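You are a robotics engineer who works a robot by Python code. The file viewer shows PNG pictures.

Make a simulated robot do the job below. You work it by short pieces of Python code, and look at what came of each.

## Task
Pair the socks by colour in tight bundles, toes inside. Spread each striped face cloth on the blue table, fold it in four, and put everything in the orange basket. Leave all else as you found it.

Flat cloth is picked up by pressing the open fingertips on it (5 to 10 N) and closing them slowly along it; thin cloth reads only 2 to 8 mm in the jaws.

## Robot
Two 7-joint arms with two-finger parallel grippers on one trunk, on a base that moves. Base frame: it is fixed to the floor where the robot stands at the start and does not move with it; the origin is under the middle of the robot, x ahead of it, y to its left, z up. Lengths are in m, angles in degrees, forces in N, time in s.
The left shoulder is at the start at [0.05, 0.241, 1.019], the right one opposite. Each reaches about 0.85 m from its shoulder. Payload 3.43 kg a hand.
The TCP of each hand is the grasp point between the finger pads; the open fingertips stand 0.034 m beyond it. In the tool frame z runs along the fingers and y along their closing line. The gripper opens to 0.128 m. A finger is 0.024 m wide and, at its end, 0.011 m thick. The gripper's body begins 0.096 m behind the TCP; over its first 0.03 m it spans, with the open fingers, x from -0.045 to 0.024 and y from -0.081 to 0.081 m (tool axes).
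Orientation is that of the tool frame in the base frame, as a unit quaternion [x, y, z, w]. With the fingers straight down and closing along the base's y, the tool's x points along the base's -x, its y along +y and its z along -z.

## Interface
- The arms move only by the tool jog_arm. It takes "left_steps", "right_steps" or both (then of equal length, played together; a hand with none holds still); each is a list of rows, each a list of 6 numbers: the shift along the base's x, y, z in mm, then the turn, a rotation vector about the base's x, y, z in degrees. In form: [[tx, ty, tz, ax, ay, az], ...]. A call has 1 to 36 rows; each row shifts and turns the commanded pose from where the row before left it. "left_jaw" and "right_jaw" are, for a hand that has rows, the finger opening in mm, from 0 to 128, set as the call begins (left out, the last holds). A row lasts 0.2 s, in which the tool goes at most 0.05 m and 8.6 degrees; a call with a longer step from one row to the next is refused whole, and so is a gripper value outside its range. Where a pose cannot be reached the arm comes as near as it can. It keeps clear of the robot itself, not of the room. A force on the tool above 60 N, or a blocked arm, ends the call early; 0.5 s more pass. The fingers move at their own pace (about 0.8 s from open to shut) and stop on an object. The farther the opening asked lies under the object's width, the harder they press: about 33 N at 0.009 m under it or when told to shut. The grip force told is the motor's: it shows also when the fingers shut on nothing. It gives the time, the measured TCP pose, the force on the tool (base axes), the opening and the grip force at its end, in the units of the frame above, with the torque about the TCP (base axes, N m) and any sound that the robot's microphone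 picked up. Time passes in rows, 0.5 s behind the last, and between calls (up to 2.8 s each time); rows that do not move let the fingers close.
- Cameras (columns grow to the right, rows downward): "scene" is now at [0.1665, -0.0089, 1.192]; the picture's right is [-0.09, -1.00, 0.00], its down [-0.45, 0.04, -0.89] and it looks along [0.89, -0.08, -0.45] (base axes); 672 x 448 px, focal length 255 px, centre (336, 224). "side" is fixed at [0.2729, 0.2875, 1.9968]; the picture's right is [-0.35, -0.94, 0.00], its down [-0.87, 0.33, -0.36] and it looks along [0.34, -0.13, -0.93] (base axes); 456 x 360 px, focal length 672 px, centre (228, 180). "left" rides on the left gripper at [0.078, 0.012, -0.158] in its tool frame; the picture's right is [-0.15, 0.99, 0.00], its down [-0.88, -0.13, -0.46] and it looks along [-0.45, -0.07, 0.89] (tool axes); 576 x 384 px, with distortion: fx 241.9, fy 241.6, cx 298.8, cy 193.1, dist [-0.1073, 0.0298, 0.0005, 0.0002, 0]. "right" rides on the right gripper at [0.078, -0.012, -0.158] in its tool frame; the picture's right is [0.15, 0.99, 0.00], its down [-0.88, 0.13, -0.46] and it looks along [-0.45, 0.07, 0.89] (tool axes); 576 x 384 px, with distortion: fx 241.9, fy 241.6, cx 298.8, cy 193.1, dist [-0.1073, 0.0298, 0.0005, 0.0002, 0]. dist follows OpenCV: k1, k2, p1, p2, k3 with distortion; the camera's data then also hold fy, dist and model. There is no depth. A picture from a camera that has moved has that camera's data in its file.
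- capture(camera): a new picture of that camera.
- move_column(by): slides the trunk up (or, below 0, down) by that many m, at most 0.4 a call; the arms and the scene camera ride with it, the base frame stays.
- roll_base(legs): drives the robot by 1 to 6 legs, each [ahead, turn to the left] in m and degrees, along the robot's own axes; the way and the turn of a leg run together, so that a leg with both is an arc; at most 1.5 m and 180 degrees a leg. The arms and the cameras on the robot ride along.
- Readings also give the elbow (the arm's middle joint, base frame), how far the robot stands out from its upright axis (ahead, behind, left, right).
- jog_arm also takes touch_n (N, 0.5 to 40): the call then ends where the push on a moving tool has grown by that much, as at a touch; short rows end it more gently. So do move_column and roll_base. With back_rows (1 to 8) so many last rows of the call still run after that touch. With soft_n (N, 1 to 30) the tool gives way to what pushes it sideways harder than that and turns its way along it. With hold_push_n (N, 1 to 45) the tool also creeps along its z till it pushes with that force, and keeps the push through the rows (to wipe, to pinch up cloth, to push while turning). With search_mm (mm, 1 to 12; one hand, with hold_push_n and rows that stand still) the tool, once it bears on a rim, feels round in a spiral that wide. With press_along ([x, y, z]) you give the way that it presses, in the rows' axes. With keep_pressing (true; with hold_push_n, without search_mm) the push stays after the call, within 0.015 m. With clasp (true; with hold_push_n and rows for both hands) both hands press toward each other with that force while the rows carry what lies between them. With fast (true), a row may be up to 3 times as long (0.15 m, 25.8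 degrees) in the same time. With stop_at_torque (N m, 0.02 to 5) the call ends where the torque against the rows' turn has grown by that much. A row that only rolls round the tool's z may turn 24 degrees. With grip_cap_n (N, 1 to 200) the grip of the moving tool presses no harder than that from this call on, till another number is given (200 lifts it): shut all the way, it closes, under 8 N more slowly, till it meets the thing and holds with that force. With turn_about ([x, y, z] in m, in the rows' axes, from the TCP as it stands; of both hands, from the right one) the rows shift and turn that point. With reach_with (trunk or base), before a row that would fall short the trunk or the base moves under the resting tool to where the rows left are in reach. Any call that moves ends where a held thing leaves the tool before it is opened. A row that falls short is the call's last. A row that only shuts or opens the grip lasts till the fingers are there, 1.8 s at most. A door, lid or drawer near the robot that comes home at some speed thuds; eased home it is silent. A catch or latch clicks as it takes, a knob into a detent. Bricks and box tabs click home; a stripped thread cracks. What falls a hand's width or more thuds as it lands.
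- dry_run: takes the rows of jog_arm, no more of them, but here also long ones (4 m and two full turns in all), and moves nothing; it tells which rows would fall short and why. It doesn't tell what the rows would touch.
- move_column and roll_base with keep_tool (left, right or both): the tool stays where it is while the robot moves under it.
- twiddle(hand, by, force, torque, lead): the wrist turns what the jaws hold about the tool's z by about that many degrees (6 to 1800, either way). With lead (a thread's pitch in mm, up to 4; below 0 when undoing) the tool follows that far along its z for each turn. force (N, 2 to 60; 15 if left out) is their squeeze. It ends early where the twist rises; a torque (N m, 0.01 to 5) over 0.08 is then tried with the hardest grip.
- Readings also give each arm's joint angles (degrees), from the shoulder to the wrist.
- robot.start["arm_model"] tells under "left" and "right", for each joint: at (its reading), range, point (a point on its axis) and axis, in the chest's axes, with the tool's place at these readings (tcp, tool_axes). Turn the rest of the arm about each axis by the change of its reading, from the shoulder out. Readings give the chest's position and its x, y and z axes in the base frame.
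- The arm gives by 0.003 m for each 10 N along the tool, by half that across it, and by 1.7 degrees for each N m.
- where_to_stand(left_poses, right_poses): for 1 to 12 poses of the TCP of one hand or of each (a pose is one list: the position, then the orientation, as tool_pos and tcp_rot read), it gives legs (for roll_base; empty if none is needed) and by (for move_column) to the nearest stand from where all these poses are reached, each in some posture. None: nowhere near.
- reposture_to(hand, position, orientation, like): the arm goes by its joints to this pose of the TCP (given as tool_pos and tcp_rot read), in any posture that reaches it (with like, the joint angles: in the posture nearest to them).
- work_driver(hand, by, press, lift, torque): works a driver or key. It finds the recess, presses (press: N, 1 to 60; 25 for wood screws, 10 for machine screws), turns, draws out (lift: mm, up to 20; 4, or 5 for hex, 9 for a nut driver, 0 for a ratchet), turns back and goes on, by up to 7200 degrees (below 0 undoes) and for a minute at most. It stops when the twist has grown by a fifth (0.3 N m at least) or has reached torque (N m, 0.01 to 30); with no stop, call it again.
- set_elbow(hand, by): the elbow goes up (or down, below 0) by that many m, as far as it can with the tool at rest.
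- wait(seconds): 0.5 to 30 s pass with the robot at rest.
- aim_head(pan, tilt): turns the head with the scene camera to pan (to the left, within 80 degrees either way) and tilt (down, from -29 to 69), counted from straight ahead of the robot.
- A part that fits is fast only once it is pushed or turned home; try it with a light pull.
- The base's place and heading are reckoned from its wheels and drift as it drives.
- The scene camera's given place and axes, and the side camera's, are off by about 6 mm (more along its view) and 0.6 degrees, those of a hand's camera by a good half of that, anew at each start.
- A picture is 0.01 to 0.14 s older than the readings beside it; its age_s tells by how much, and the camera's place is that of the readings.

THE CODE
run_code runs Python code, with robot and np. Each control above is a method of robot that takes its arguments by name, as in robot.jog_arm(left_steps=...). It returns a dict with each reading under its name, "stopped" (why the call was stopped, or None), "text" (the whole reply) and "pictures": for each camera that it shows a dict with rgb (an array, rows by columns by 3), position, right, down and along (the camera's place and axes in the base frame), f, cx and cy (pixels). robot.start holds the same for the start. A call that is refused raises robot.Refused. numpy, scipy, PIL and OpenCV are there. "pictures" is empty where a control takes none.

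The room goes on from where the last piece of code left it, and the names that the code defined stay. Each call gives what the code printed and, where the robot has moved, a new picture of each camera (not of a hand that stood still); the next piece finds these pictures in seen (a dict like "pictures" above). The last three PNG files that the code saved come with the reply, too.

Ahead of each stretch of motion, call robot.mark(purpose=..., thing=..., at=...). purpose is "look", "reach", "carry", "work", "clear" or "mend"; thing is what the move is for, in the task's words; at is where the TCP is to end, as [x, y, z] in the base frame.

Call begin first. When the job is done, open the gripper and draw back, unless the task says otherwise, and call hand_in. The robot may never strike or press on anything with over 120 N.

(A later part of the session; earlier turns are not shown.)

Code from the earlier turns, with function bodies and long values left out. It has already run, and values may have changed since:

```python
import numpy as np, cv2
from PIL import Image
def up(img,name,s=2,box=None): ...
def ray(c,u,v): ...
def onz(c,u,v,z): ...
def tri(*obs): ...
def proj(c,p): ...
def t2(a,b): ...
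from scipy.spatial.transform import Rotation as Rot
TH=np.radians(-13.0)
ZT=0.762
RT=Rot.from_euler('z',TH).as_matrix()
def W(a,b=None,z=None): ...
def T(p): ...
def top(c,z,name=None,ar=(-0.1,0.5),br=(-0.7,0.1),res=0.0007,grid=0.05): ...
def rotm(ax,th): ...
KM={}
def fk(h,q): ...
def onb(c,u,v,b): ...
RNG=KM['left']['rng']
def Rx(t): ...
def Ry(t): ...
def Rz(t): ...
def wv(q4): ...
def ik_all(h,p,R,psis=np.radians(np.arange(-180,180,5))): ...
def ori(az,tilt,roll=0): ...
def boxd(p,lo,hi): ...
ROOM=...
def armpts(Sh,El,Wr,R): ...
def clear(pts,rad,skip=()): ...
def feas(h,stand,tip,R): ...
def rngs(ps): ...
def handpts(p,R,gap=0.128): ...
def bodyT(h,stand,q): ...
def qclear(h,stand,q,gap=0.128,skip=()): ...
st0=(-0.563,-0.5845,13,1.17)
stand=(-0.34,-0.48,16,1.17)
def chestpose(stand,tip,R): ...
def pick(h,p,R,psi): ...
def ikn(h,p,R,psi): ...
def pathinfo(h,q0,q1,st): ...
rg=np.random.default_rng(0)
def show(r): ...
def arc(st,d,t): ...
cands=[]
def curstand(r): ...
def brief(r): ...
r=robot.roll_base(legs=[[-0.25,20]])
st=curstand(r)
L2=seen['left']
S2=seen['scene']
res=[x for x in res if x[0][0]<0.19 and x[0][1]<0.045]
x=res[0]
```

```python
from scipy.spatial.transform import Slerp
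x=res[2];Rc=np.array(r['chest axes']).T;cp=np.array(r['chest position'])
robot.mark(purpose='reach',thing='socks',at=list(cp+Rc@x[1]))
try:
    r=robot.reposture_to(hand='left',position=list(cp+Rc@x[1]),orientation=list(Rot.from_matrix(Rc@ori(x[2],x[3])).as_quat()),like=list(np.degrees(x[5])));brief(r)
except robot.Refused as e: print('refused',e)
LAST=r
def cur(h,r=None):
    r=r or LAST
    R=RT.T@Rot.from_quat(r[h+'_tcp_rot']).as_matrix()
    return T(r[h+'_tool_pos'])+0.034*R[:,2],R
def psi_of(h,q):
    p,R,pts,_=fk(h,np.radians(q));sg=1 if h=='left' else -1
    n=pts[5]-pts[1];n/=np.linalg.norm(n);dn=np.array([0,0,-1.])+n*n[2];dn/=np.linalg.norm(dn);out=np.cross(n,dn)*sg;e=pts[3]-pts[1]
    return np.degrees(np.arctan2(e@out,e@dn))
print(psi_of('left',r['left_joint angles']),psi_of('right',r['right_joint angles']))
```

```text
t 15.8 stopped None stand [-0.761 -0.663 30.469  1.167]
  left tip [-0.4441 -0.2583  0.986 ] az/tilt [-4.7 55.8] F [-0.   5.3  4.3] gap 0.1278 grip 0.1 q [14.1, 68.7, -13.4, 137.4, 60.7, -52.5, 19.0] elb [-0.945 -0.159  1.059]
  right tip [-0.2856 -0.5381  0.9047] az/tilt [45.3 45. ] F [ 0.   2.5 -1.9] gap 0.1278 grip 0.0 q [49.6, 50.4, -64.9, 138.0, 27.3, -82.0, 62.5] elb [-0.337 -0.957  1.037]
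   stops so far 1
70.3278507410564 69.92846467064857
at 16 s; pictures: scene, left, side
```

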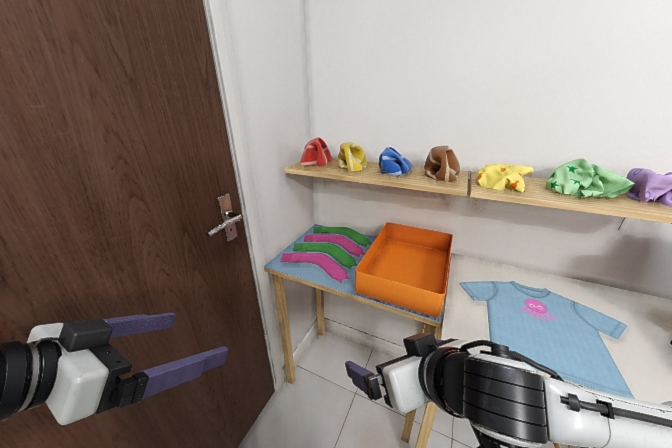

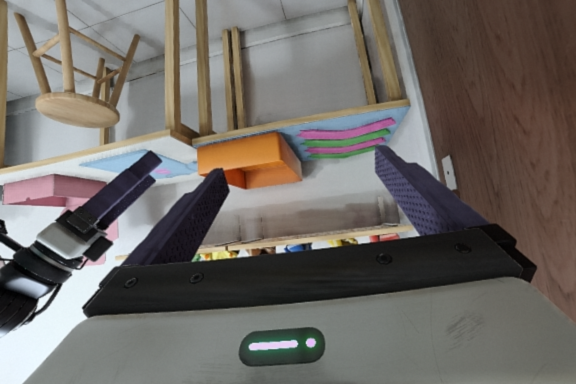

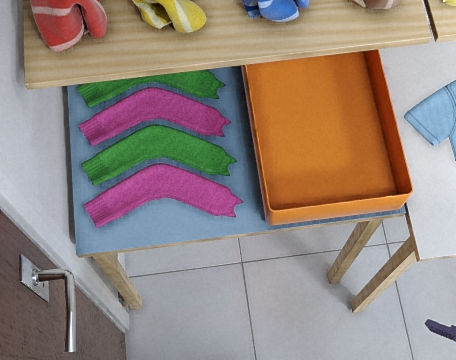

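```python
from scipy.interpolate import PchipInterpolator
def plan(wp,v=0.15,w=32,nmin=2,ease=True):
    """wp: {hand:[(tip,R),...]} in the table frame, same count per hand. -> {hand:(tips,Rs)} incl. start"""
    K={h:[cur(h)]+[(np.array(t,float),R) for t,R in wp[h]] for h in wp}
    n=len(next(iter(K.values())));dur=[]
    for i in range(n-1):
        d=1e-3
        for h in K:
            d=max(d,np.linalg.norm(K[h][i+1][0]-K[h][i][0])/v,np.degrees(Rot.from_matrix(K[h][i+1][1]@K[h][i][1].T).magnitude())/w)
        dur.append(d)
    ts=np.r_[0,np.cumsum(dur)];N=max(nmin,int(np.ceil(ts[-1]/0.2))+(1 if ease else 0))
    while True:
        wt=np.ones(N)
        if ease and N>=4: wt[0]=wt[-1]=0.45
        if ease and N>=8: wt[0]=wt[-1]=0.35;wt[1]=wt[-2]=0.75
        s=np.r_[0,np.cumsum(wt)]/wt.sum()*ts[-1];s[-1]=ts[-1];out={};ok=True
        for h in K:
            Pp=np.array([k[0] for k in K[h]])
            tips=PchipInterpolator(ts,Pp)(s) if n>2 else Pp[0]+(Pp[1]-Pp[0])*(s/ts[-1])[:,None]
            Rs=Slerp(ts,Rot.from_matrix([k[1] for k in K[h]]))(s).as_matrix();out[h]=(tips,Rs)
            rw=np.array(torows(tips,Rs))
            if np.linalg.norm(rw[:,:3],axis=1).max()>49 or np.linalg.norm(rw[:,3:],axis=1).max()>8.5: ok=False
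        if ok: return out
        N+=1
def torows(tips,Rs):
    tcp=tips-0.034*Rs[:,:,2];rows=[]
    for i in range(len(tips)-1):
        rows.append([float(x) for x in np.r_[RT@(tcp[i+1]-tcp[i])*1000,RT@np.degrees(Rot.from_matrix(Rs[i+1]@Rs[i].T).as_rotvec())].round(3)])
    return rows
def check(pl,gaps={},psis={},verbose=True):
    st=curstand(LAST);worst={}
    for h,(tips,Rs) in pl.items():
        psi=psis.get(h,psi_of(h,LAST[h+'_joint angles']));g=gaps.get(h);g=LAST[h+'_finger_gap'] if g is None else g/1000
        am=(9,'');hm=(9,'');mg=(999,0,0)
        for i,(t,R) in enumerate(zip(tips,Rs)):
            q=ikn(h,*chestpose(st,t,R),psi)
            if q is None: mg=(-99,'reach',i);continue
            a,_=qclear(h,st,q);hp,hr=handpts(t-0.034*R[:,2],R,g)
            b=min(clear(hp,hr,('table',)),clear(hp[6:],hr[6:]))
            am=min(am,a+(i,));hm=min(hm,b+(i,));m=np.degrees(np.minimum(q-RNG[:,0],RNG[:,1]-q))
            if m.min()<mg[0]: mg=(round(float(m.min()),1),'q%d'%(m.argmin()+1),i)
        worst[h]=min(am[0],hm[0])
        if verbose:print('  chk',h,'rows',len(tips)-1,'psi %.0f'%psi,'arm %.3f %s@%d'%am if len(am)==3 else '','hand %.3f %s@%d'%hm if len(hm)==3 else '','joint',mg)
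    N=len(next(iter(pl.values()))[0]);dm=9
    for i in range(N):
        PP=[]
        for h in('left','right'):
            t,R=(pl[h][0][i],pl[h][1][i]) if h in pl else cur(h);g=gaps.get(h);g=LAST[h+'_finger_gap'] if g is None else g/1000
            hp,hr=handpts(t-0.034*R[:,2],R,g);PP.append((np.vstack([hp,t-0.27*R[:,2],t-0.21*R[:,2]]),np.r_[hr,0.055,0.045]))
        dm=min(dm,(np.linalg.norm(PP[0][0][:,None]-PP[1][0][None],axis=2)-PP[0][1][:,None]-PP[1][1][None]).min())
    if verbose:print('  hands apart %.3f'%dm)
    return worst
def go(left=None,right=None,lj=None,rj=None,v=0.15,w=32,nmin=2,ease=True,dry=False,force=False,hold=0,quiet=False,**kw):
    global LAST
    wp={h:x for h,x in(('left',left),('right',right)) if x is not None}
    pl=plan(wp,v,w,nmin,ease);worst=check(pl,{'left':lj,'right':rj},verbose=not quiet or dry)
    rows={h:torows(*pl[h])+[[0]*6]*hold for h in pl};N=len(next(iter(rows.values())))
    dr=robot.dry_run(**{h+'_steps':rows[h][:36] for h in rows})['text']
    if dry or 'every row' not in dr: print('  dry:',dr)
    if dry: return pl
    if not force and('every row' not in dr or min(worst.values())<0.0): raise RuntimeError('not run')
    for k in range(0,N,36):
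        a={h+'_steps':rows[h][k:k+36] for h in rows}
        if k==0:
            if lj is not None:a['left_jaw']=lj
            if rj is not None:a['right_jaw']=rj
        LAST=robot.jog_arm(**a,**kw)
        if LAST['stopped']:break
    if not quiet or LAST['stopped']: brief(LAST);print('  psi',[round(psi_of(h,LAST[h+'_joint angles'])) for h in('left','right')])
    return LAST
LAST=robot.set_elbow(hand='left',by=-0.19);brief(LAST);print(psi_of('left',LAST['left_joint angles']))
st=curstand(LAST)
def fromchest(st,p,R):
    Rc=Rz(np.radians(st[2]));R=Rc@R;return Rc@p+[st[0],st[1],st[3]]+0.034*R[:,2],R
tgt=fromchest(st,*chestpose(stand,(0.14,-0.11,0.87),ori(20,42)))
go(left=[tgt],lj=40)
```

```text
t 17.7 stopped None stand [-0.761 -0.663 30.469  1.168]
  left tip [-0.4444 -0.2573  0.9856] az/tilt [-4.6 56. ] F [-0.5  3.9  2.9] gap 0.1278 grip 0.1 q [12.7, 16.2, 12.1, 137.3, 49.1, -97.5, -12.9] elb [-0.813 -0.309  0.883]
  right tip [-0.2855 -0.538   0.9051] az/tilt [45.2 45.1] F [-1.3  0.8 -2.3] gap 0.1278 grip 0.0 q [49.5, 50.4, -65.0, 138.0, 27.1, -81.9, 62.5] elb [-0.337 -0.957  1.037]
   stops so far 1
12.803287653512262
  chk left rows 8 psi 13 arm 0.197 wall@0 hand 0.162 wall@8 joint (6.7, 'q4', 0)
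  hands apart 0.197
t 19.8 stopped None stand [-0.761 -0.663 30.469  1.168]
  left tip [-0.3883 -0.1853  0.8692] az/tilt [34.6 42.1] F [-1.1  1.2  1.2] gap 0.0405 grip 0.0 q [16.9, 5.5, -9.7, 117.9, -1.9, -92.7, 13.9] elb [-0.76  -0.352  0.879]
  right tip [-0.2856 -0.5381  0.9049] az/tilt [45.2 45.1] F [-1.3  0.7 -2.3] gap 0.1278 grip 0.1 q [49.5, 50.4, -65.0, 138.0, 27.1, -81.9, 62.5] elb [-0.337 -0.957  1.037]
   left joints allow a turn about the tool's z of [280.0, -30.0]
   stops so far 1
  psi [8, 70]
at 20 s; pictures: scene, left, side
```

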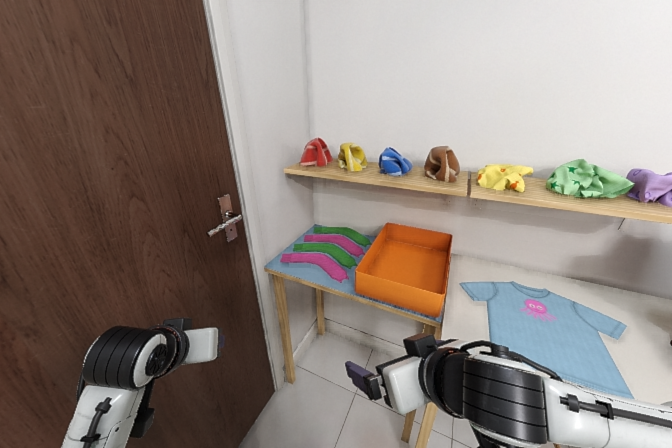

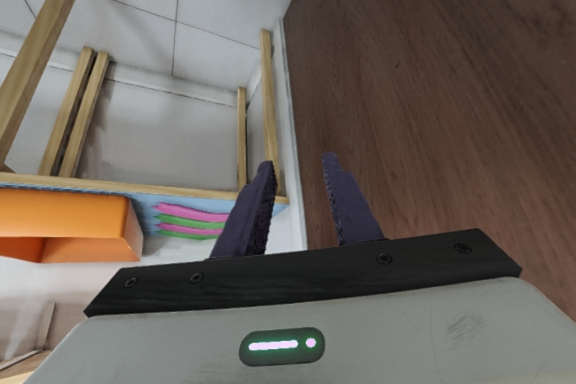

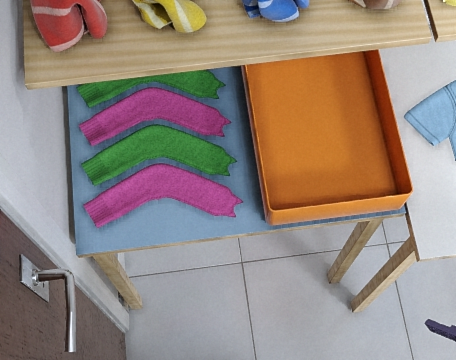

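```python
st=curstand(LAST);d,t=0.455,-15.5
ok=True
for s in np.linspace(0,1,11):
    s_=arc(st,d*s,t*s);c=[qclear(h,s_,np.radians(LAST[h+'_joint angles']),LAST[h+'_finger_gap']) for h in('left','right')]
    print(np.round(s_,3),[(round(y[0],3),y[1]) for x in c for y in x]);ok&=min(y[0] for x in c for y in x)>0.015
if ok:
    robot.mark(purpose='reach',thing='socks',at=list(W((0.12,-0.12,0.89))))
    LAST=robot.roll_base(legs=[[d,t]]);brief(LAST)
```

```text
[-0.761 -0.663 30.469  1.168] [(0.226, 'wall'), (0.163, 'wall'), (0.297, 'white'), (0.209, 'white')]
[-0.722 -0.641 28.919  1.168] [(0.211, 'wall'), (0.15, 'wall'), (0.276, 'white'), (0.186, 'white')]
[-0.682 -0.619 27.369  1.168] [(0.197, 'wall'), (0.138, 'wall'), (0.258, 'white'), (0.164, 'bF')]
[-0.641 -0.599 25.819  1.168] [(0.156, 'handle'), (0.11, 'handle'), (0.241, 'white'), (0.127, 'bF')]
[-0.6   -0.58  24.269  1.168] [(0.122, 'handle'), (0.066, 'handle'), (0.227, 'white'), (0.092, 'bF')]
[-0.558 -0.561 22.719  1.168] [(0.101, 'handle'), (0.043, 'handle'), (0.216, 'white'), (0.064, 'bF')]
[-0.516 -0.544 21.169  1.168] [(0.093, 'handle'), (0.036, 'handle'), (0.198, 'bF'), (0.054, 'bF')]
[-0.473 -0.529 19.619  1.168] [(0.086, 'handle'), (0.029, 'handle'), (0.176, 'bF'), (0.063, 'bF')]
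[-0.43  -0.514 18.069  1.168] [(0.081, 'handle'), (0.035, 'handle'), (0.16, 'bF'), (0.053, 'bF')]
[-0.387 -0.5   16.519  1.168] [(0.085, 'handle'), (0.052, 'handle'), (0.151, 'shelf'), (0.067, 'bF')]
[-0.343 -0.488 14.969  1.168] [(0.078, 'handle'), (0.082, 'wall'), (0.109, 'shelf'), (0.064, 'shelf')]
t 22.8 stopped None stand [-0.345 -0.49  15.126  1.168]
  left tip [ 0.1404 -0.1276  0.8692] az/tilt [19.2 42.1] F [1.3 2.9 1.7] gap 0.0405 grip 0.0 q [16.8, 5.6, -9.6, 118.0, -1.7, -92.7, 13.8] elb [-0.263 -0.19   0.878]
  right tip [ 0.1466 -0.495   0.9048] az/tilt [29.9 45.2] F [ 0.9  0.7 -2.4] gap 0.1278 grip 0.1 q [49.5, 50.3, -65.0, 137.9, 27.1, -81.9, 62.5] elb [-0.014 -0.886  1.037]
   stops so far 1
at 23 s; pictures: scene, right, left, side
```

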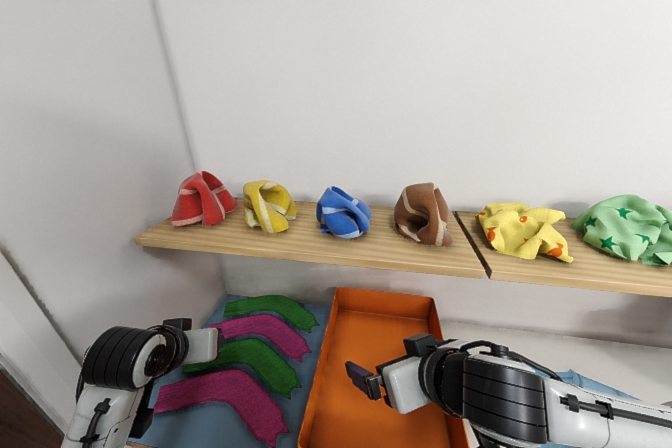

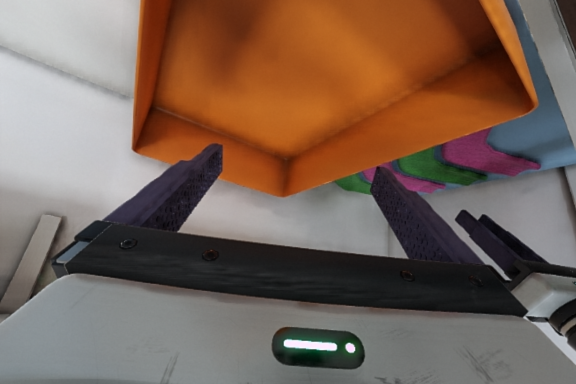

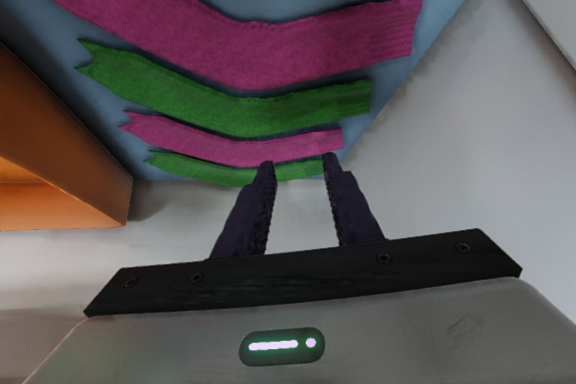

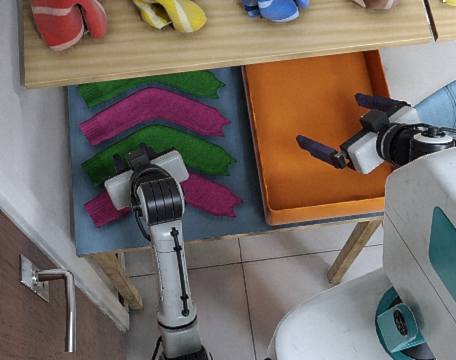

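```python
robot.mark(purpose='look',thing='socks',at=LAST['left_tool_pos'])
LAST=robot.aim_head(pan=15,tilt=46)
def cap(c):
    r=robot.capture(camera=c);return r['pictures'][c]
C={c:cap(c) for c in('scene','left','right','side')}
kw=dict(ar=(-0.03,0.45),br=(-0.42,0.05),res=0.0007)
ims=[top(C[c],ZT,**kw) for c in('scene','left','right','side')]
Image.fromarray(np.vstack([np.hstack(ims[:2]),np.hstack(ims[2:])])).save('a.png')
up(C['side']['rgb'],'b.png',3)
```

```text
at 24 s; pictures: scene, side, a.png, b.png
```

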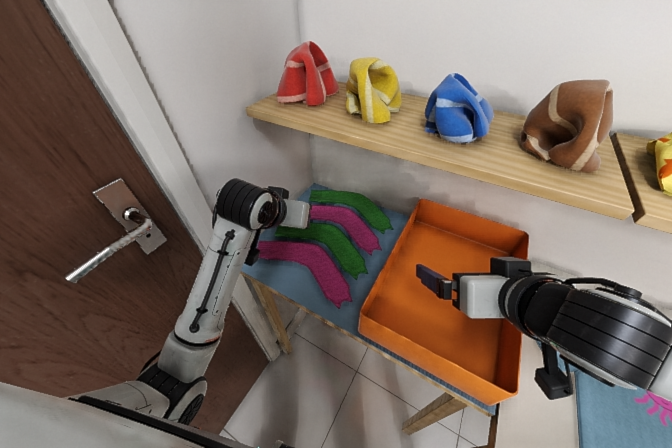

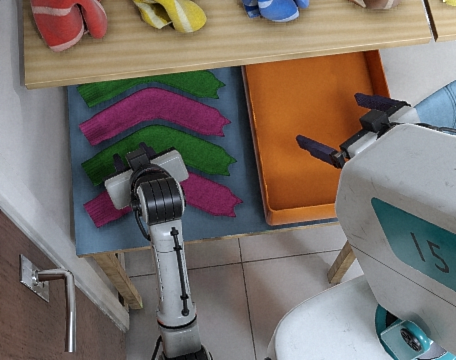

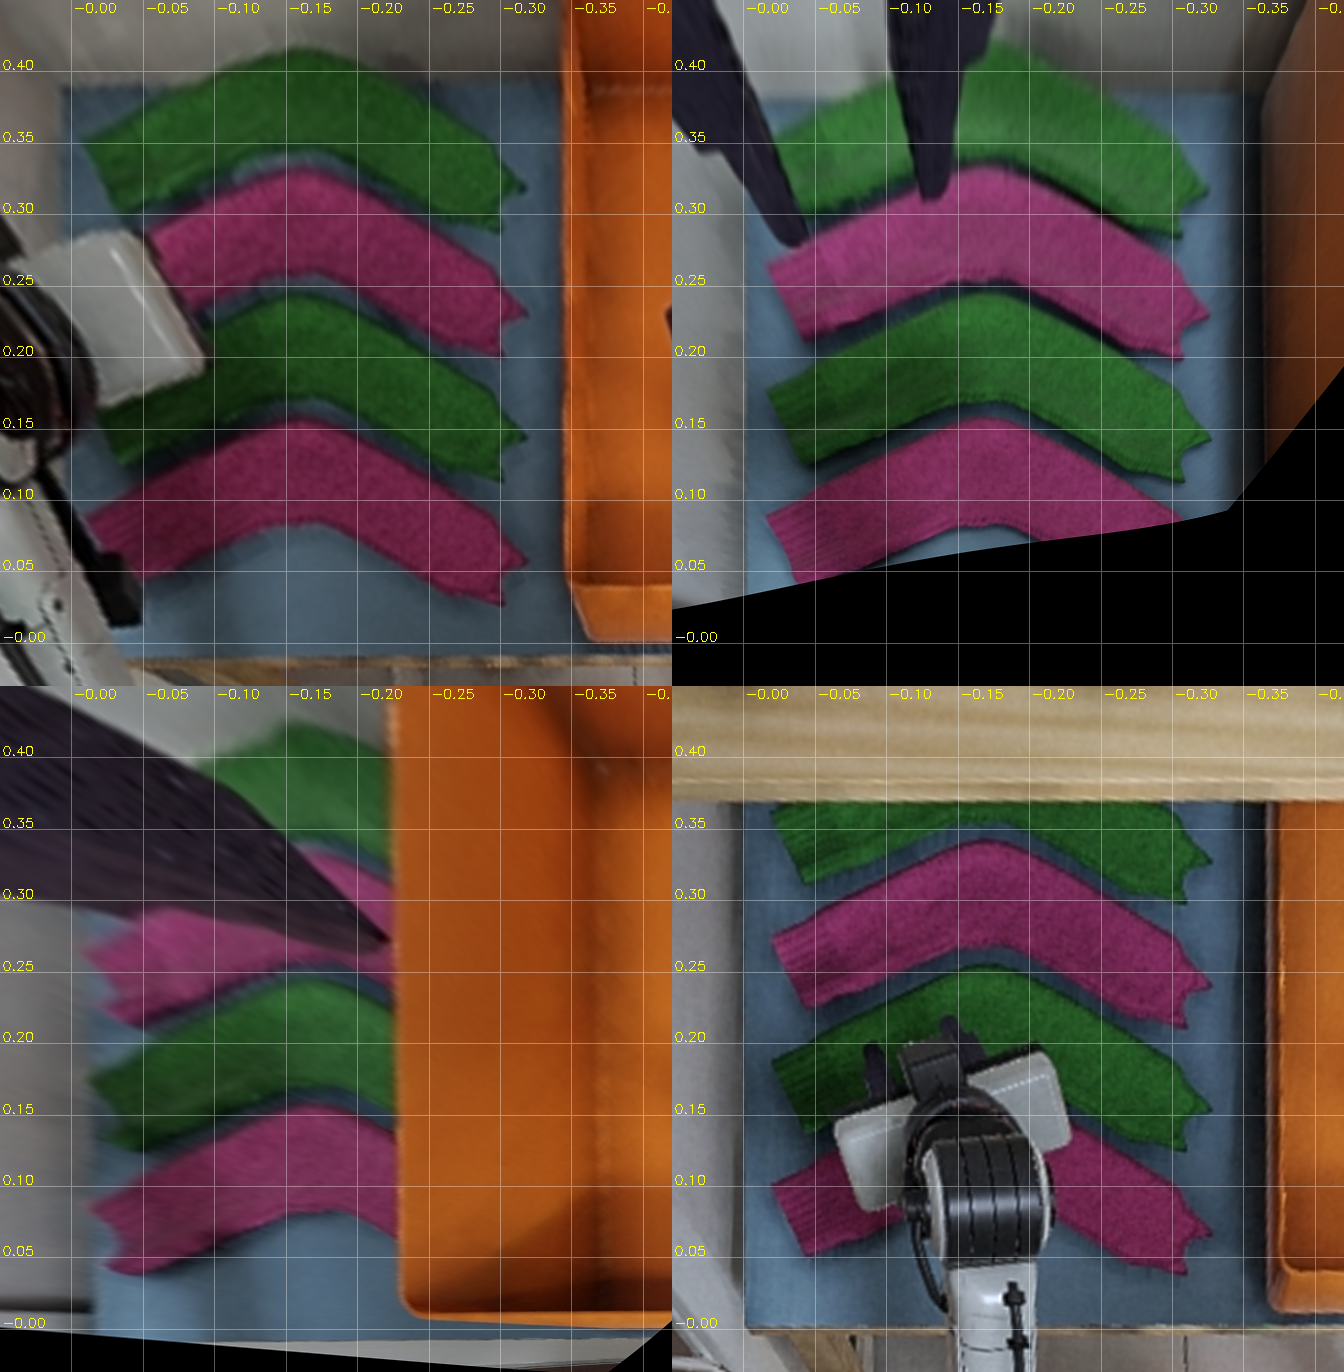

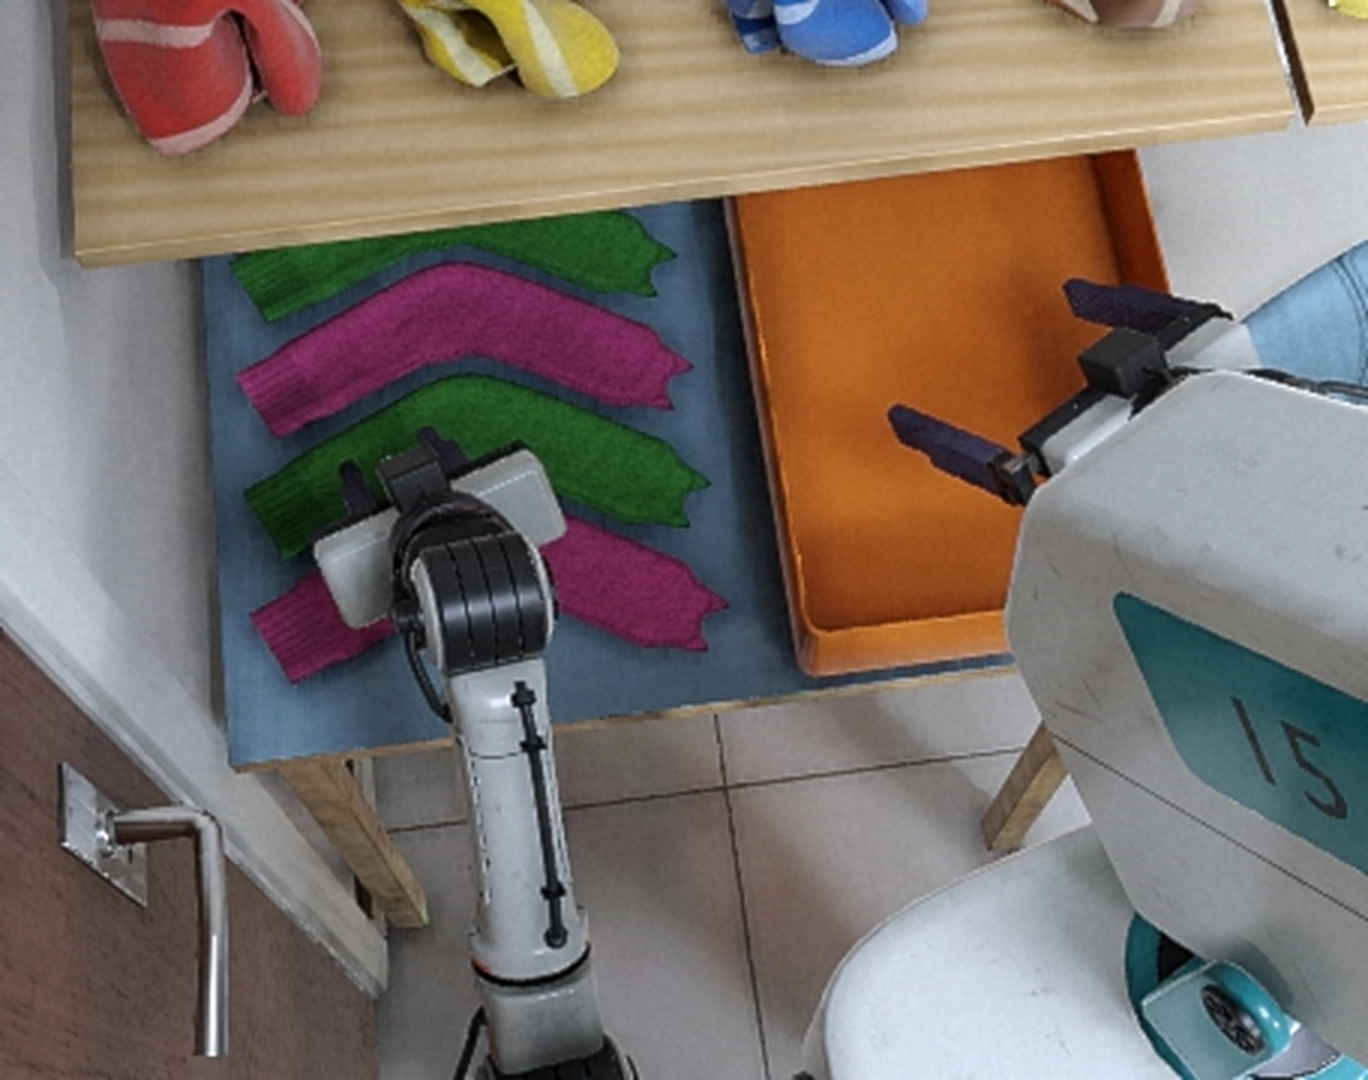

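```python
from PIL import ImageDraw
def tipcorners(h,r=None):
    r=r or LAST;p=np.array(r[h+'_tool_pos']);R=Rot.from_quat(r[h+'_tcp_rot']).as_matrix();g=r[h+'_finger_gap']/2
    return np.array([p+R@[x,s*y,0.034] for s in(-1,1) for x,y in((-.012,g),(.012,g),(.012,g+.011),(-.012,g+.011))])
def zoom(c,box,s,pts=None,name=None,polys=(),gam=1.0,tick=10):
    x0,y0,x1,y1=[int(v) for v in box];x0=max(x0,0);y0=max(y0,0);img=c['rgb'][y0:y1,x0:x1]
    if gam!=1: img=(255*(img/255.)**gam).astype(np.uint8)
    im=Image.fromarray(np.ascontiguousarray(img)).resize((int(img.shape[1]*s),int(img.shape[0]*s)),Image.LANCZOS);d=ImageDraw.Draw(im)
    f=lambda uv:((uv[0]+.5-x0)*s,(uv[1]+.5-y0)*s)
    for pl in polys: d.line([f(u) for u in proj(c,pl)]+[f(proj(c,pl[0])[0])],fill=(0,255,255))
    if pts is not None:
        for i,u in enumerate(proj(c,pts)):
            x,y=f(u);d.ellipse([x-3,y-3,x+3,y+3],outline=(255,255,255));d.text((x+5,y-5),str(i),fill=(255,255,255))
    if tick:
        for x in range(-(-x0//tick)*tick,x1,tick):
            X=f((x,0))[0];d.line([X,0,X,6],fill=(255,255,0));d.text((X+2,4),str(x),fill=(255,255,0))
        for y in range(-(-y0//tick)*tick,y1,tick):
            Y=f((0,y))[1];d.line([0,Y,6,Y],fill=(255,255,0));d.text((8,Y-5),str(y),fill=(255,255,0))
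    if name: im.save(name)
    return im
def tile(ims,name,cols=2):
    w=max(i.size[0] for i in ims);h=max(i.size[1] for i in ims);rows=-(-len(ims)//cols)
    o=Image.new('RGB',(w*cols,h*rows))
    for k,i in enumerate(ims):o.paste(i,(k%cols*w,k//cols*h))
    o.save(name)
def tp(h):
    t=tipcorners(h);return [t[:4],t[4:]]
tile([zoom(C['side'],(100,130,170,180),10,polys=tp('left'),gam=.6),zoom(C['side'],(285,85,385,155),7,polys=tp('right'),gam=.6),
 zoom(C['scene'],(400,250,470,300),10,polys=tp('right'),gam=.6),zoom(C['left'],(240,130,360,210),6,polys=tp('left'),gam=.6),
 zoom(C['right'],(190,120,420,220),3,polys=tp('right'),gam=.6,tick=20),zoom(C['right'],(440,195,520,250),8,polys=tp('left'),gam=.6)],'a.png')
```

```text
at 24 s; pictures: a.png
```

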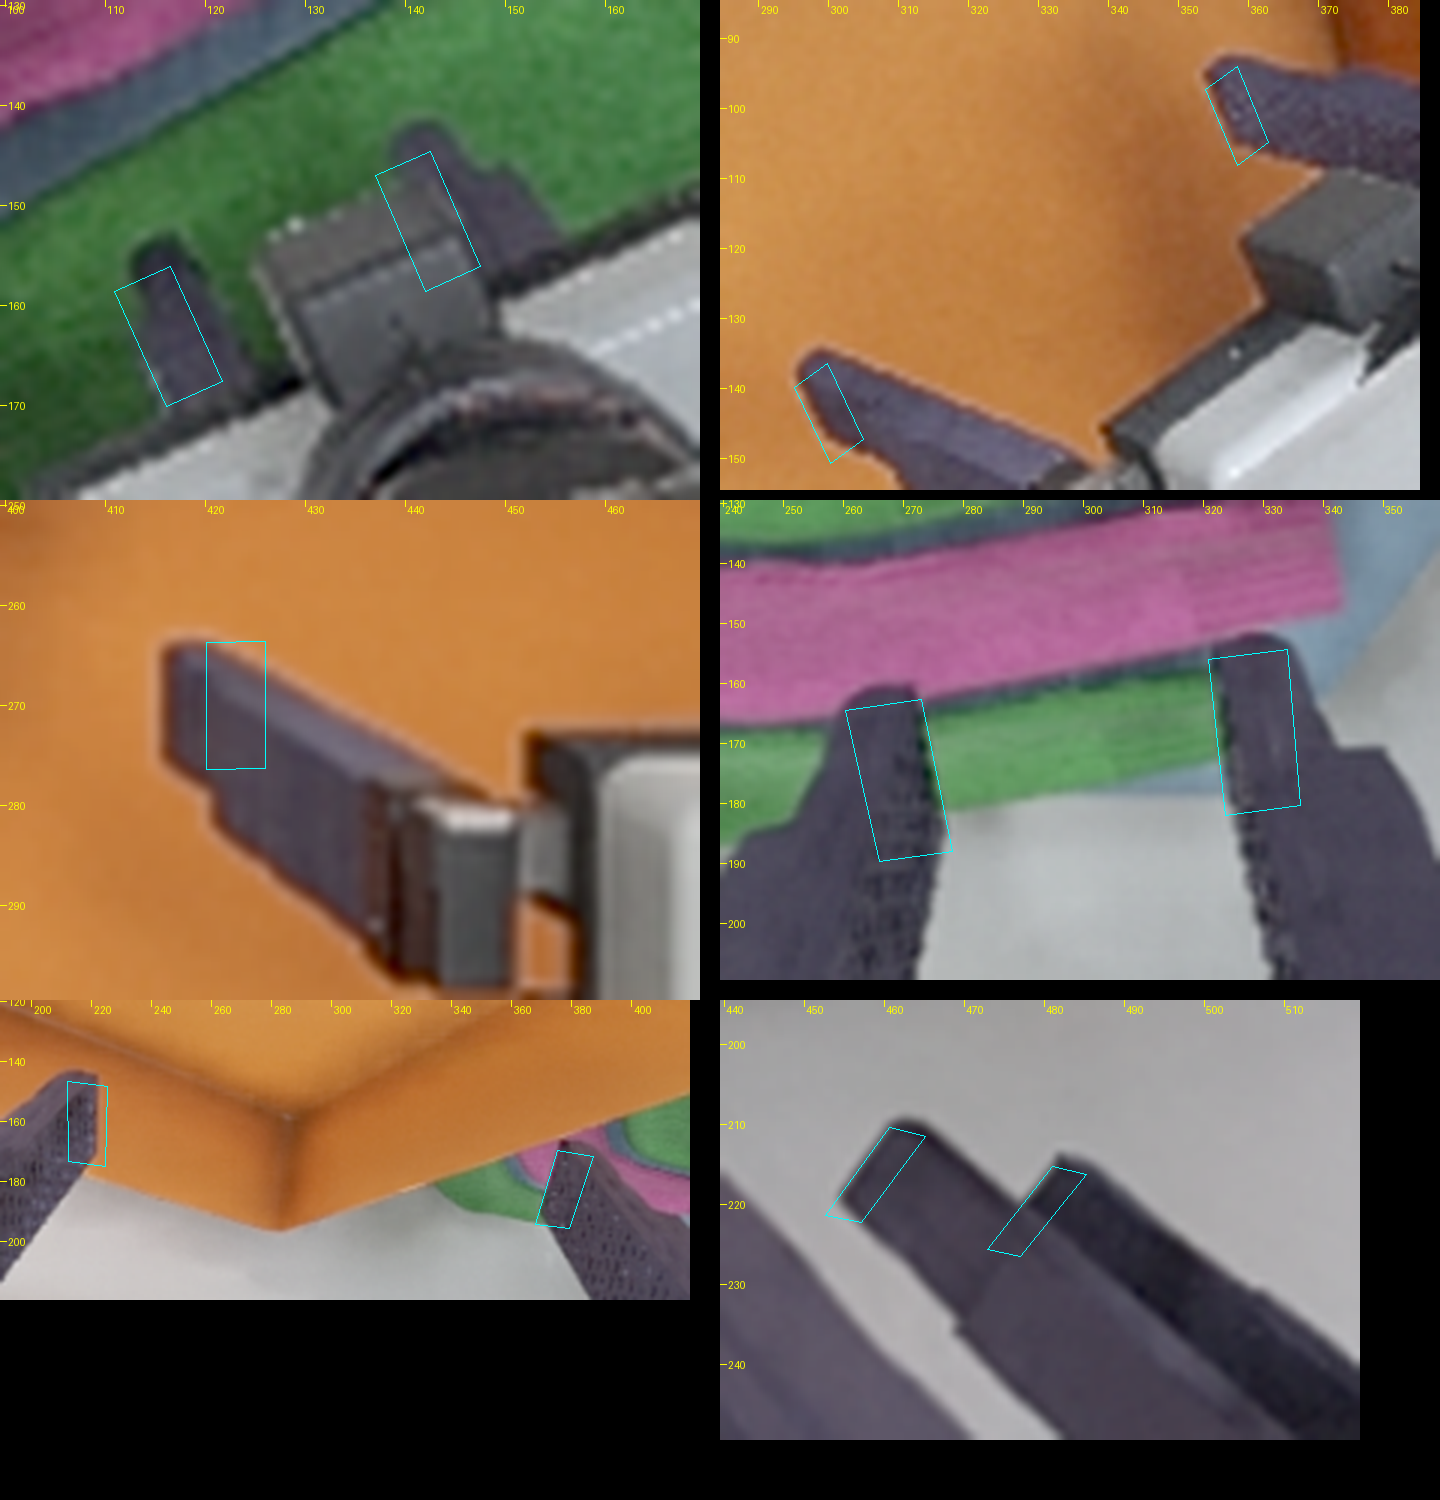

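```python
from scipy.optimize import least_squares
from scipy import ndimage as ndi
CAL={c:np.zeros(6) for c in('scene','side','left','right')}
def fix(c,name,cal=None):
    x=CAL[name] if cal is None else cal
    M=np.stack([c['right'],c['down'],c['along']],1);M2=M@Rot.from_rotvec(x[:3]).as_matrix()
    o=dict(c);o['position']=np.array(c['position'])+M@x[3:];o['right'],o['down'],o['along']=M2.T;return o
def chroma(rgb):
    f=rgb.astype(np.float32)+6;s=f.sum(2);return (f[...,0]-f[...,1])/s,(f[...,1]-f[...,2])/s
def sockscore(rgb):
    f=rgb.astype(np.float32)+6;s=f.sum(2)
    pink=(f[...,0]-f[...,1])/s;green=(f[...,1]-f[...,2])/s;return pink,green
from skimage import measure
```

```text
Traceback (most recent call last):
  File "code24", line 14, in <module>
    from skimage import measure
ModuleNotFoundError: No module named 'skimage'
at 24 s; pictures: none, as the robot has not moved
```

```python
tile([zoom(C['scene'],(240,170,410,320),5,gam=.7),zoom(C['side'],(70,60,250,240),4.5,gam=.7),zoom(C['left'],(60,0,220,185),4.5,gam=.7),zoom(C['left'],(290,0,440,190),4.5,gam=.7)],'a.png')
```

```text
at 24 s; pictures: a.png
```

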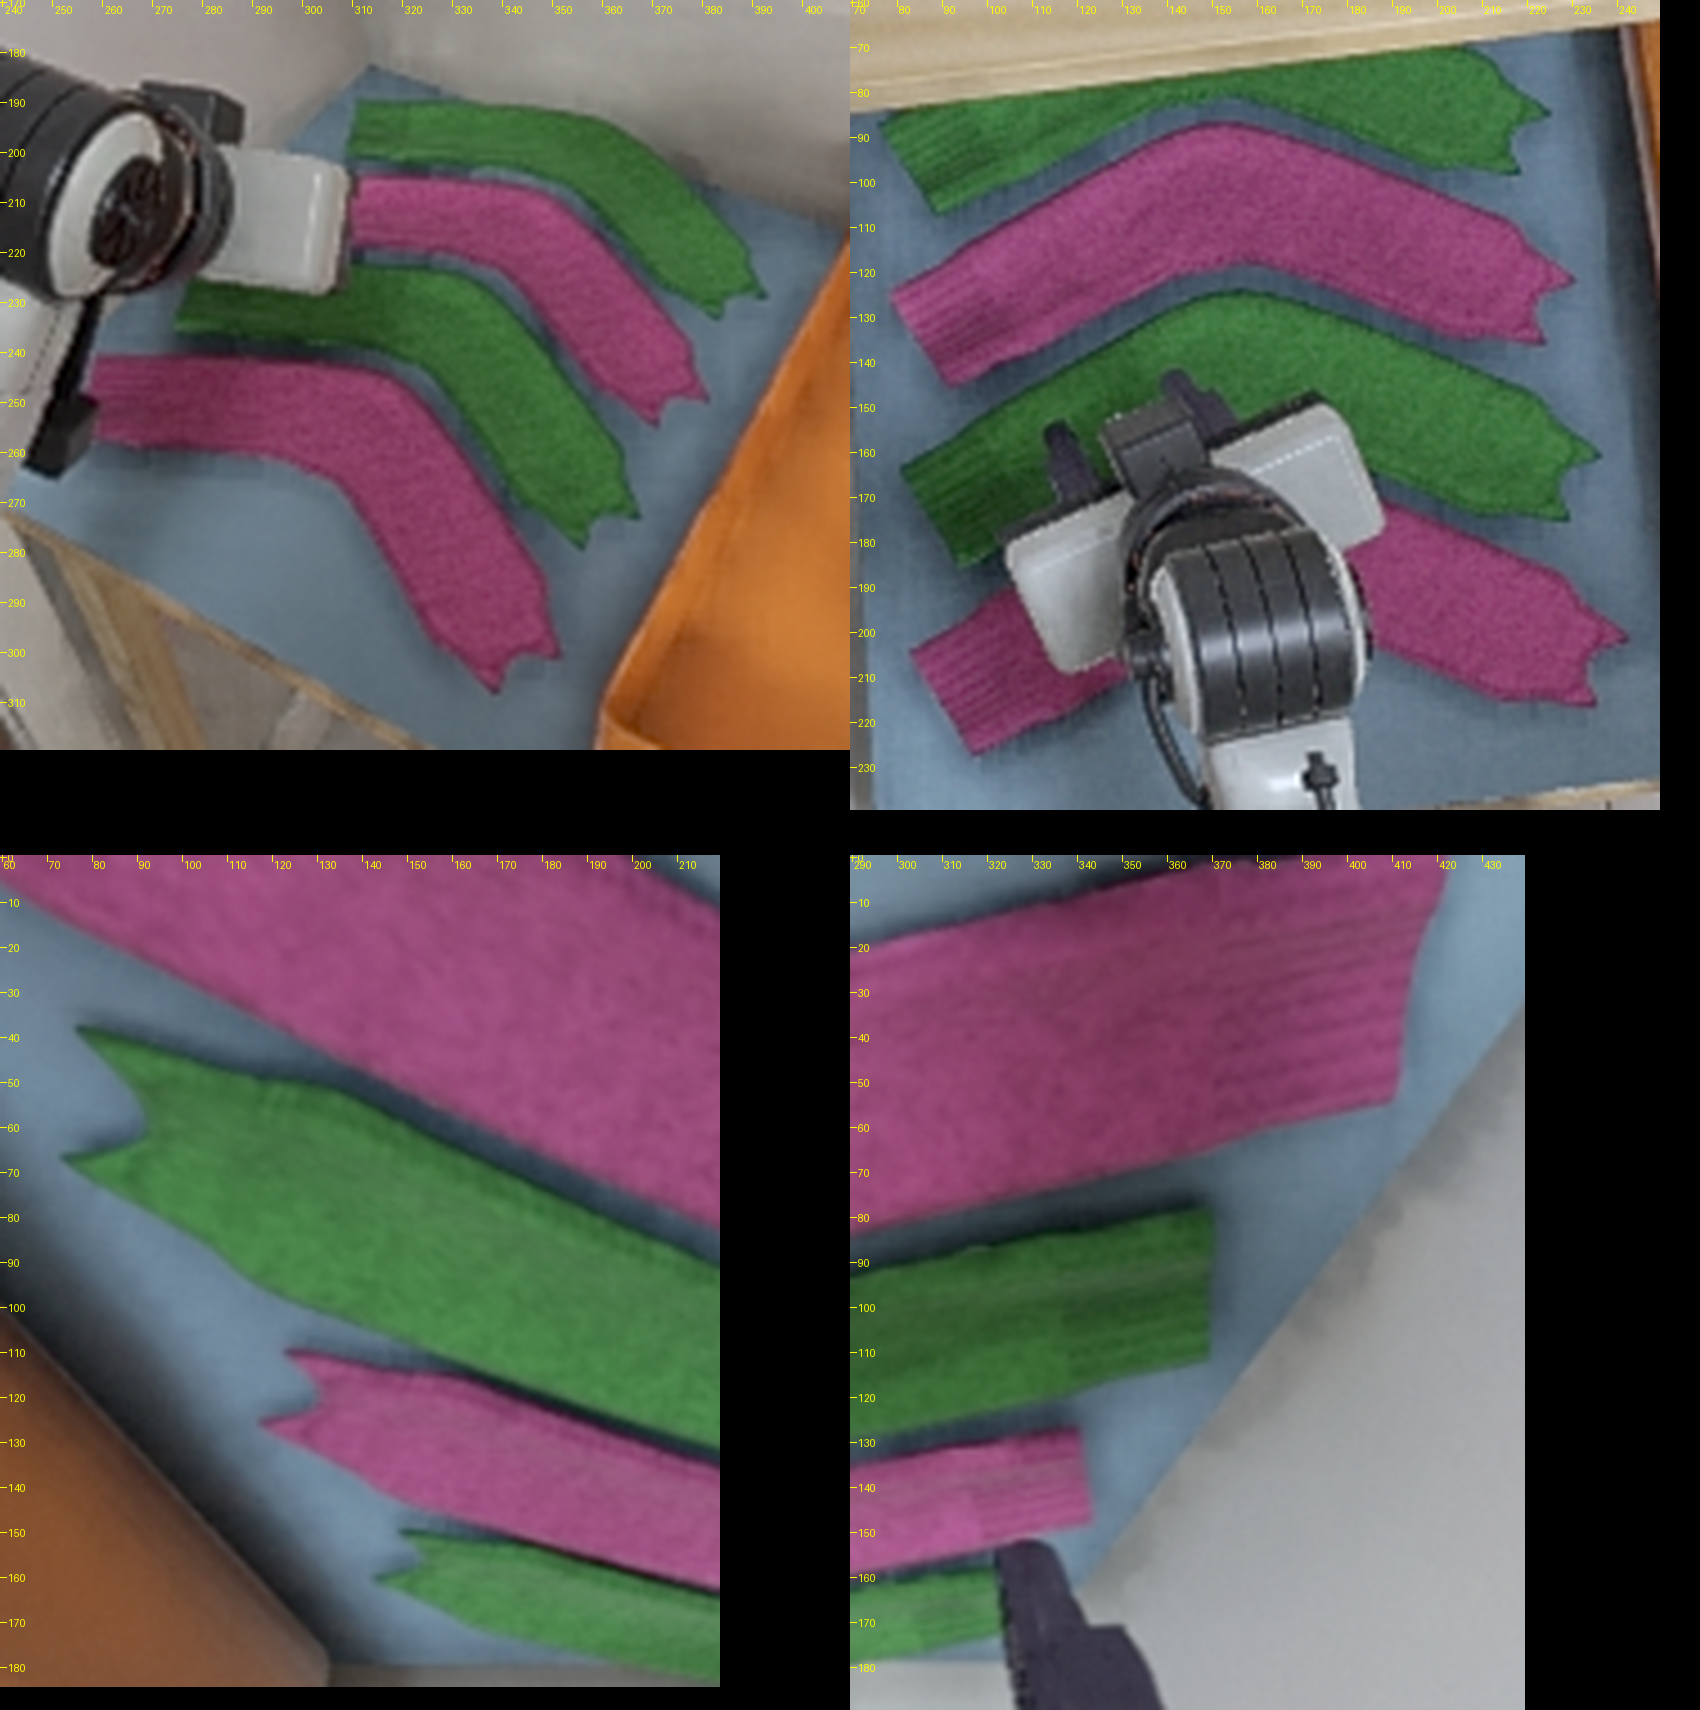

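```python
sc=lambda x,y:(240+x/5-.5,170+y/5-.5)
sd=lambda x,y:(70+(x-850)/4.5-.5,60+y/4.5-.5)
l1=lambda x,y:(60+x/4.5-.5,(y-855)/4.5-.5)
l2=lambda x,y:(290+(x-850)/4.5-.5,(y-855)/4.5-.5)
FE={'t1n':{'scene':sc(497,695),'side':sd(1596,707)},'t1f':{'scene':sc(561,658),'side':sd(1629,638)},
't2n':{'scene':sc(584,551),'side':sd(1570,520),'left':l1(75,1028)},'t2f':{'scene':sc(641,518),'side':sd(1603,455),'left':l1(60,1158)},
't3n':{'scene':sc(657,427),'side':sd(1546,344),'left':l1(283,1352)},'t3f':{'scene':sc(710,400),'side':sd(1577,281),'left':l1(257,1421)},
't4n':{'scene':sc(720,319),'side':sd(1521,174),'left':l1(398,1532)},'t4f':{'scene':sc(768,297),'side':sd(1551,113),'left':l1(372,1578)},
'c1f':{'side':sd(910,654),'left':l2(1396,1100)},'c2n':{'scene':sc(174,331),'side':sd(960,567),'left':l2(1214,1207)},'c2f':{'side':sd(900,468),'left':l2(1210,1358)},
'c3n':{'side':sd(950,386),'left':l2(1081,1426)},'c3f':{'side':sd(891,294),'left':l2(1094,1520)},'c4n':{'scene':sc(346,155),'side':sd(938,214)},'c4f':{'scene':sc(355,101),'side':sd(881,124)}}
tl_,tr_=tipcorners('left'),tipcorners('right')
def kn(c,p,d):return (c,p,proj(C[c],p)[0]+d)
KN=[kn('side',tl_[:4].mean(0),(1.3,-3)),kn('side',tl_[4:].mean(0),(1.3,-3)),kn('side',tr_[:4].mean(0),(.3,-2.2)),kn('side',tr_[4:].mean(0),(.5,-2.2)),kn('scene',tr_[4:].mean(0),(-4.3,-.3)),
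kn('left',tl_[:4].mean(0),(-.3,-3)),kn('left',tl_[4:].mean(0),(.3,-3)),kn('right',tr_[:4].mean(0),(-2.8,-3.5)),kn('right',tr_[4:].mean(0),(-2,-3.5)),kn('right',tl_[:4].mean(0),(.5,-1.3)),kn('right',tl_[4:].mean(0),(.5,-1.5))]
names=list(CAL);fn=list(FE)
def resid(x):
    cs={n:fix(C[n],n,x[6*i:6*i+6]) for i,n in enumerate(names)};z=x[24];o=[]
    for j,f in enumerate(fn):
        p=np.r_[x[25+2*j:27+2*j],z]
        for n,uv in FE[f].items():o+=list((proj(cs[n],p)[0]-uv)/0.6)
    for n,p,uv in KN:o+=list((proj(cs[n],p)[0]-uv)/0.7)
    for i,n in enumerate(names):
        k=1 if n=='scene' else 1.3 if n=='side' else .55
        o+=list(x[6*i:6*i+3]/np.radians(.5*k))+list(x[6*i+3:6*i+6]/(.005*k))
    return np.array(o)
x0=np.r_[np.zeros(24),ZT,np.concatenate([onz(C['side'],*FE[f]['side'],ZT)[:2] for f in fn])]
s=least_squares(resid,x0);print('rms',np.sqrt((s.fun**2).mean()),'z',s.x[24])
for i,n in enumerate(names):CAL[n]=s.x[6*i:6*i+6];print(n,np.degrees(CAL[n][:3]),CAL[n][3:])
for j,f in enumerate(fn):print(f,T(np.r_[s.x[25+2*j:27+2*j],s.x[24]]))
def cap(c):
    return fix(robot.capture(camera=c)['pictures'][c],c)
def G(c): return fix(seen[c],c)
Cf={n:fix(C[n],n) for n in C}
ims=[top(Cf[c],s.x[24],**kw) for c in('scene','left','right','side')]
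Image.fromarray(np.vstack([np.hstack(ims[:2]),np.hstack(ims[2:])])).save('a.png')
```

```text
rms 0.42841289075284916 z 0.7631879838696354
scene [-0.0078  0.1191  0.2214] [ 0.0063 -0.0006  0.0001]
side [-0.328  -0.044  -0.2406] [-0.0002 -0.0014 -0.0077]
left [-0.2434 -0.0304 -0.1814] [0.0001 0.0014 0.0036]
right [-0.0203 -0.1835  0.0068] [0.0027 0.0027 0.0014]
t1n [ 0.0302 -0.3083  0.7632]
t1f [ 0.06   -0.326   0.7632]
t2n [ 0.1173 -0.3082  0.7632]
t2f [ 0.1466 -0.3268  0.7632]
t3n [ 0.2038 -0.308   0.7632]
t3f [ 0.2332 -0.3261  0.7632]
t4n [ 0.2907 -0.3076  0.7632]
t4f [ 0.3207 -0.3255  0.7632]
c1f [ 0.0925 -0.0154  0.7632]
c2n [ 0.1286 -0.0409  0.7632]
c2f [ 0.1797 -0.0156  0.7632]
c3n [ 0.216  -0.0406  0.7632]
c3f [ 0.2662 -0.0158  0.7632]
c4n [ 0.3039 -0.0398  0.7632]
c4f [ 0.3537 -0.0155  0.7632]
at 24 s; pictures: a.png
```

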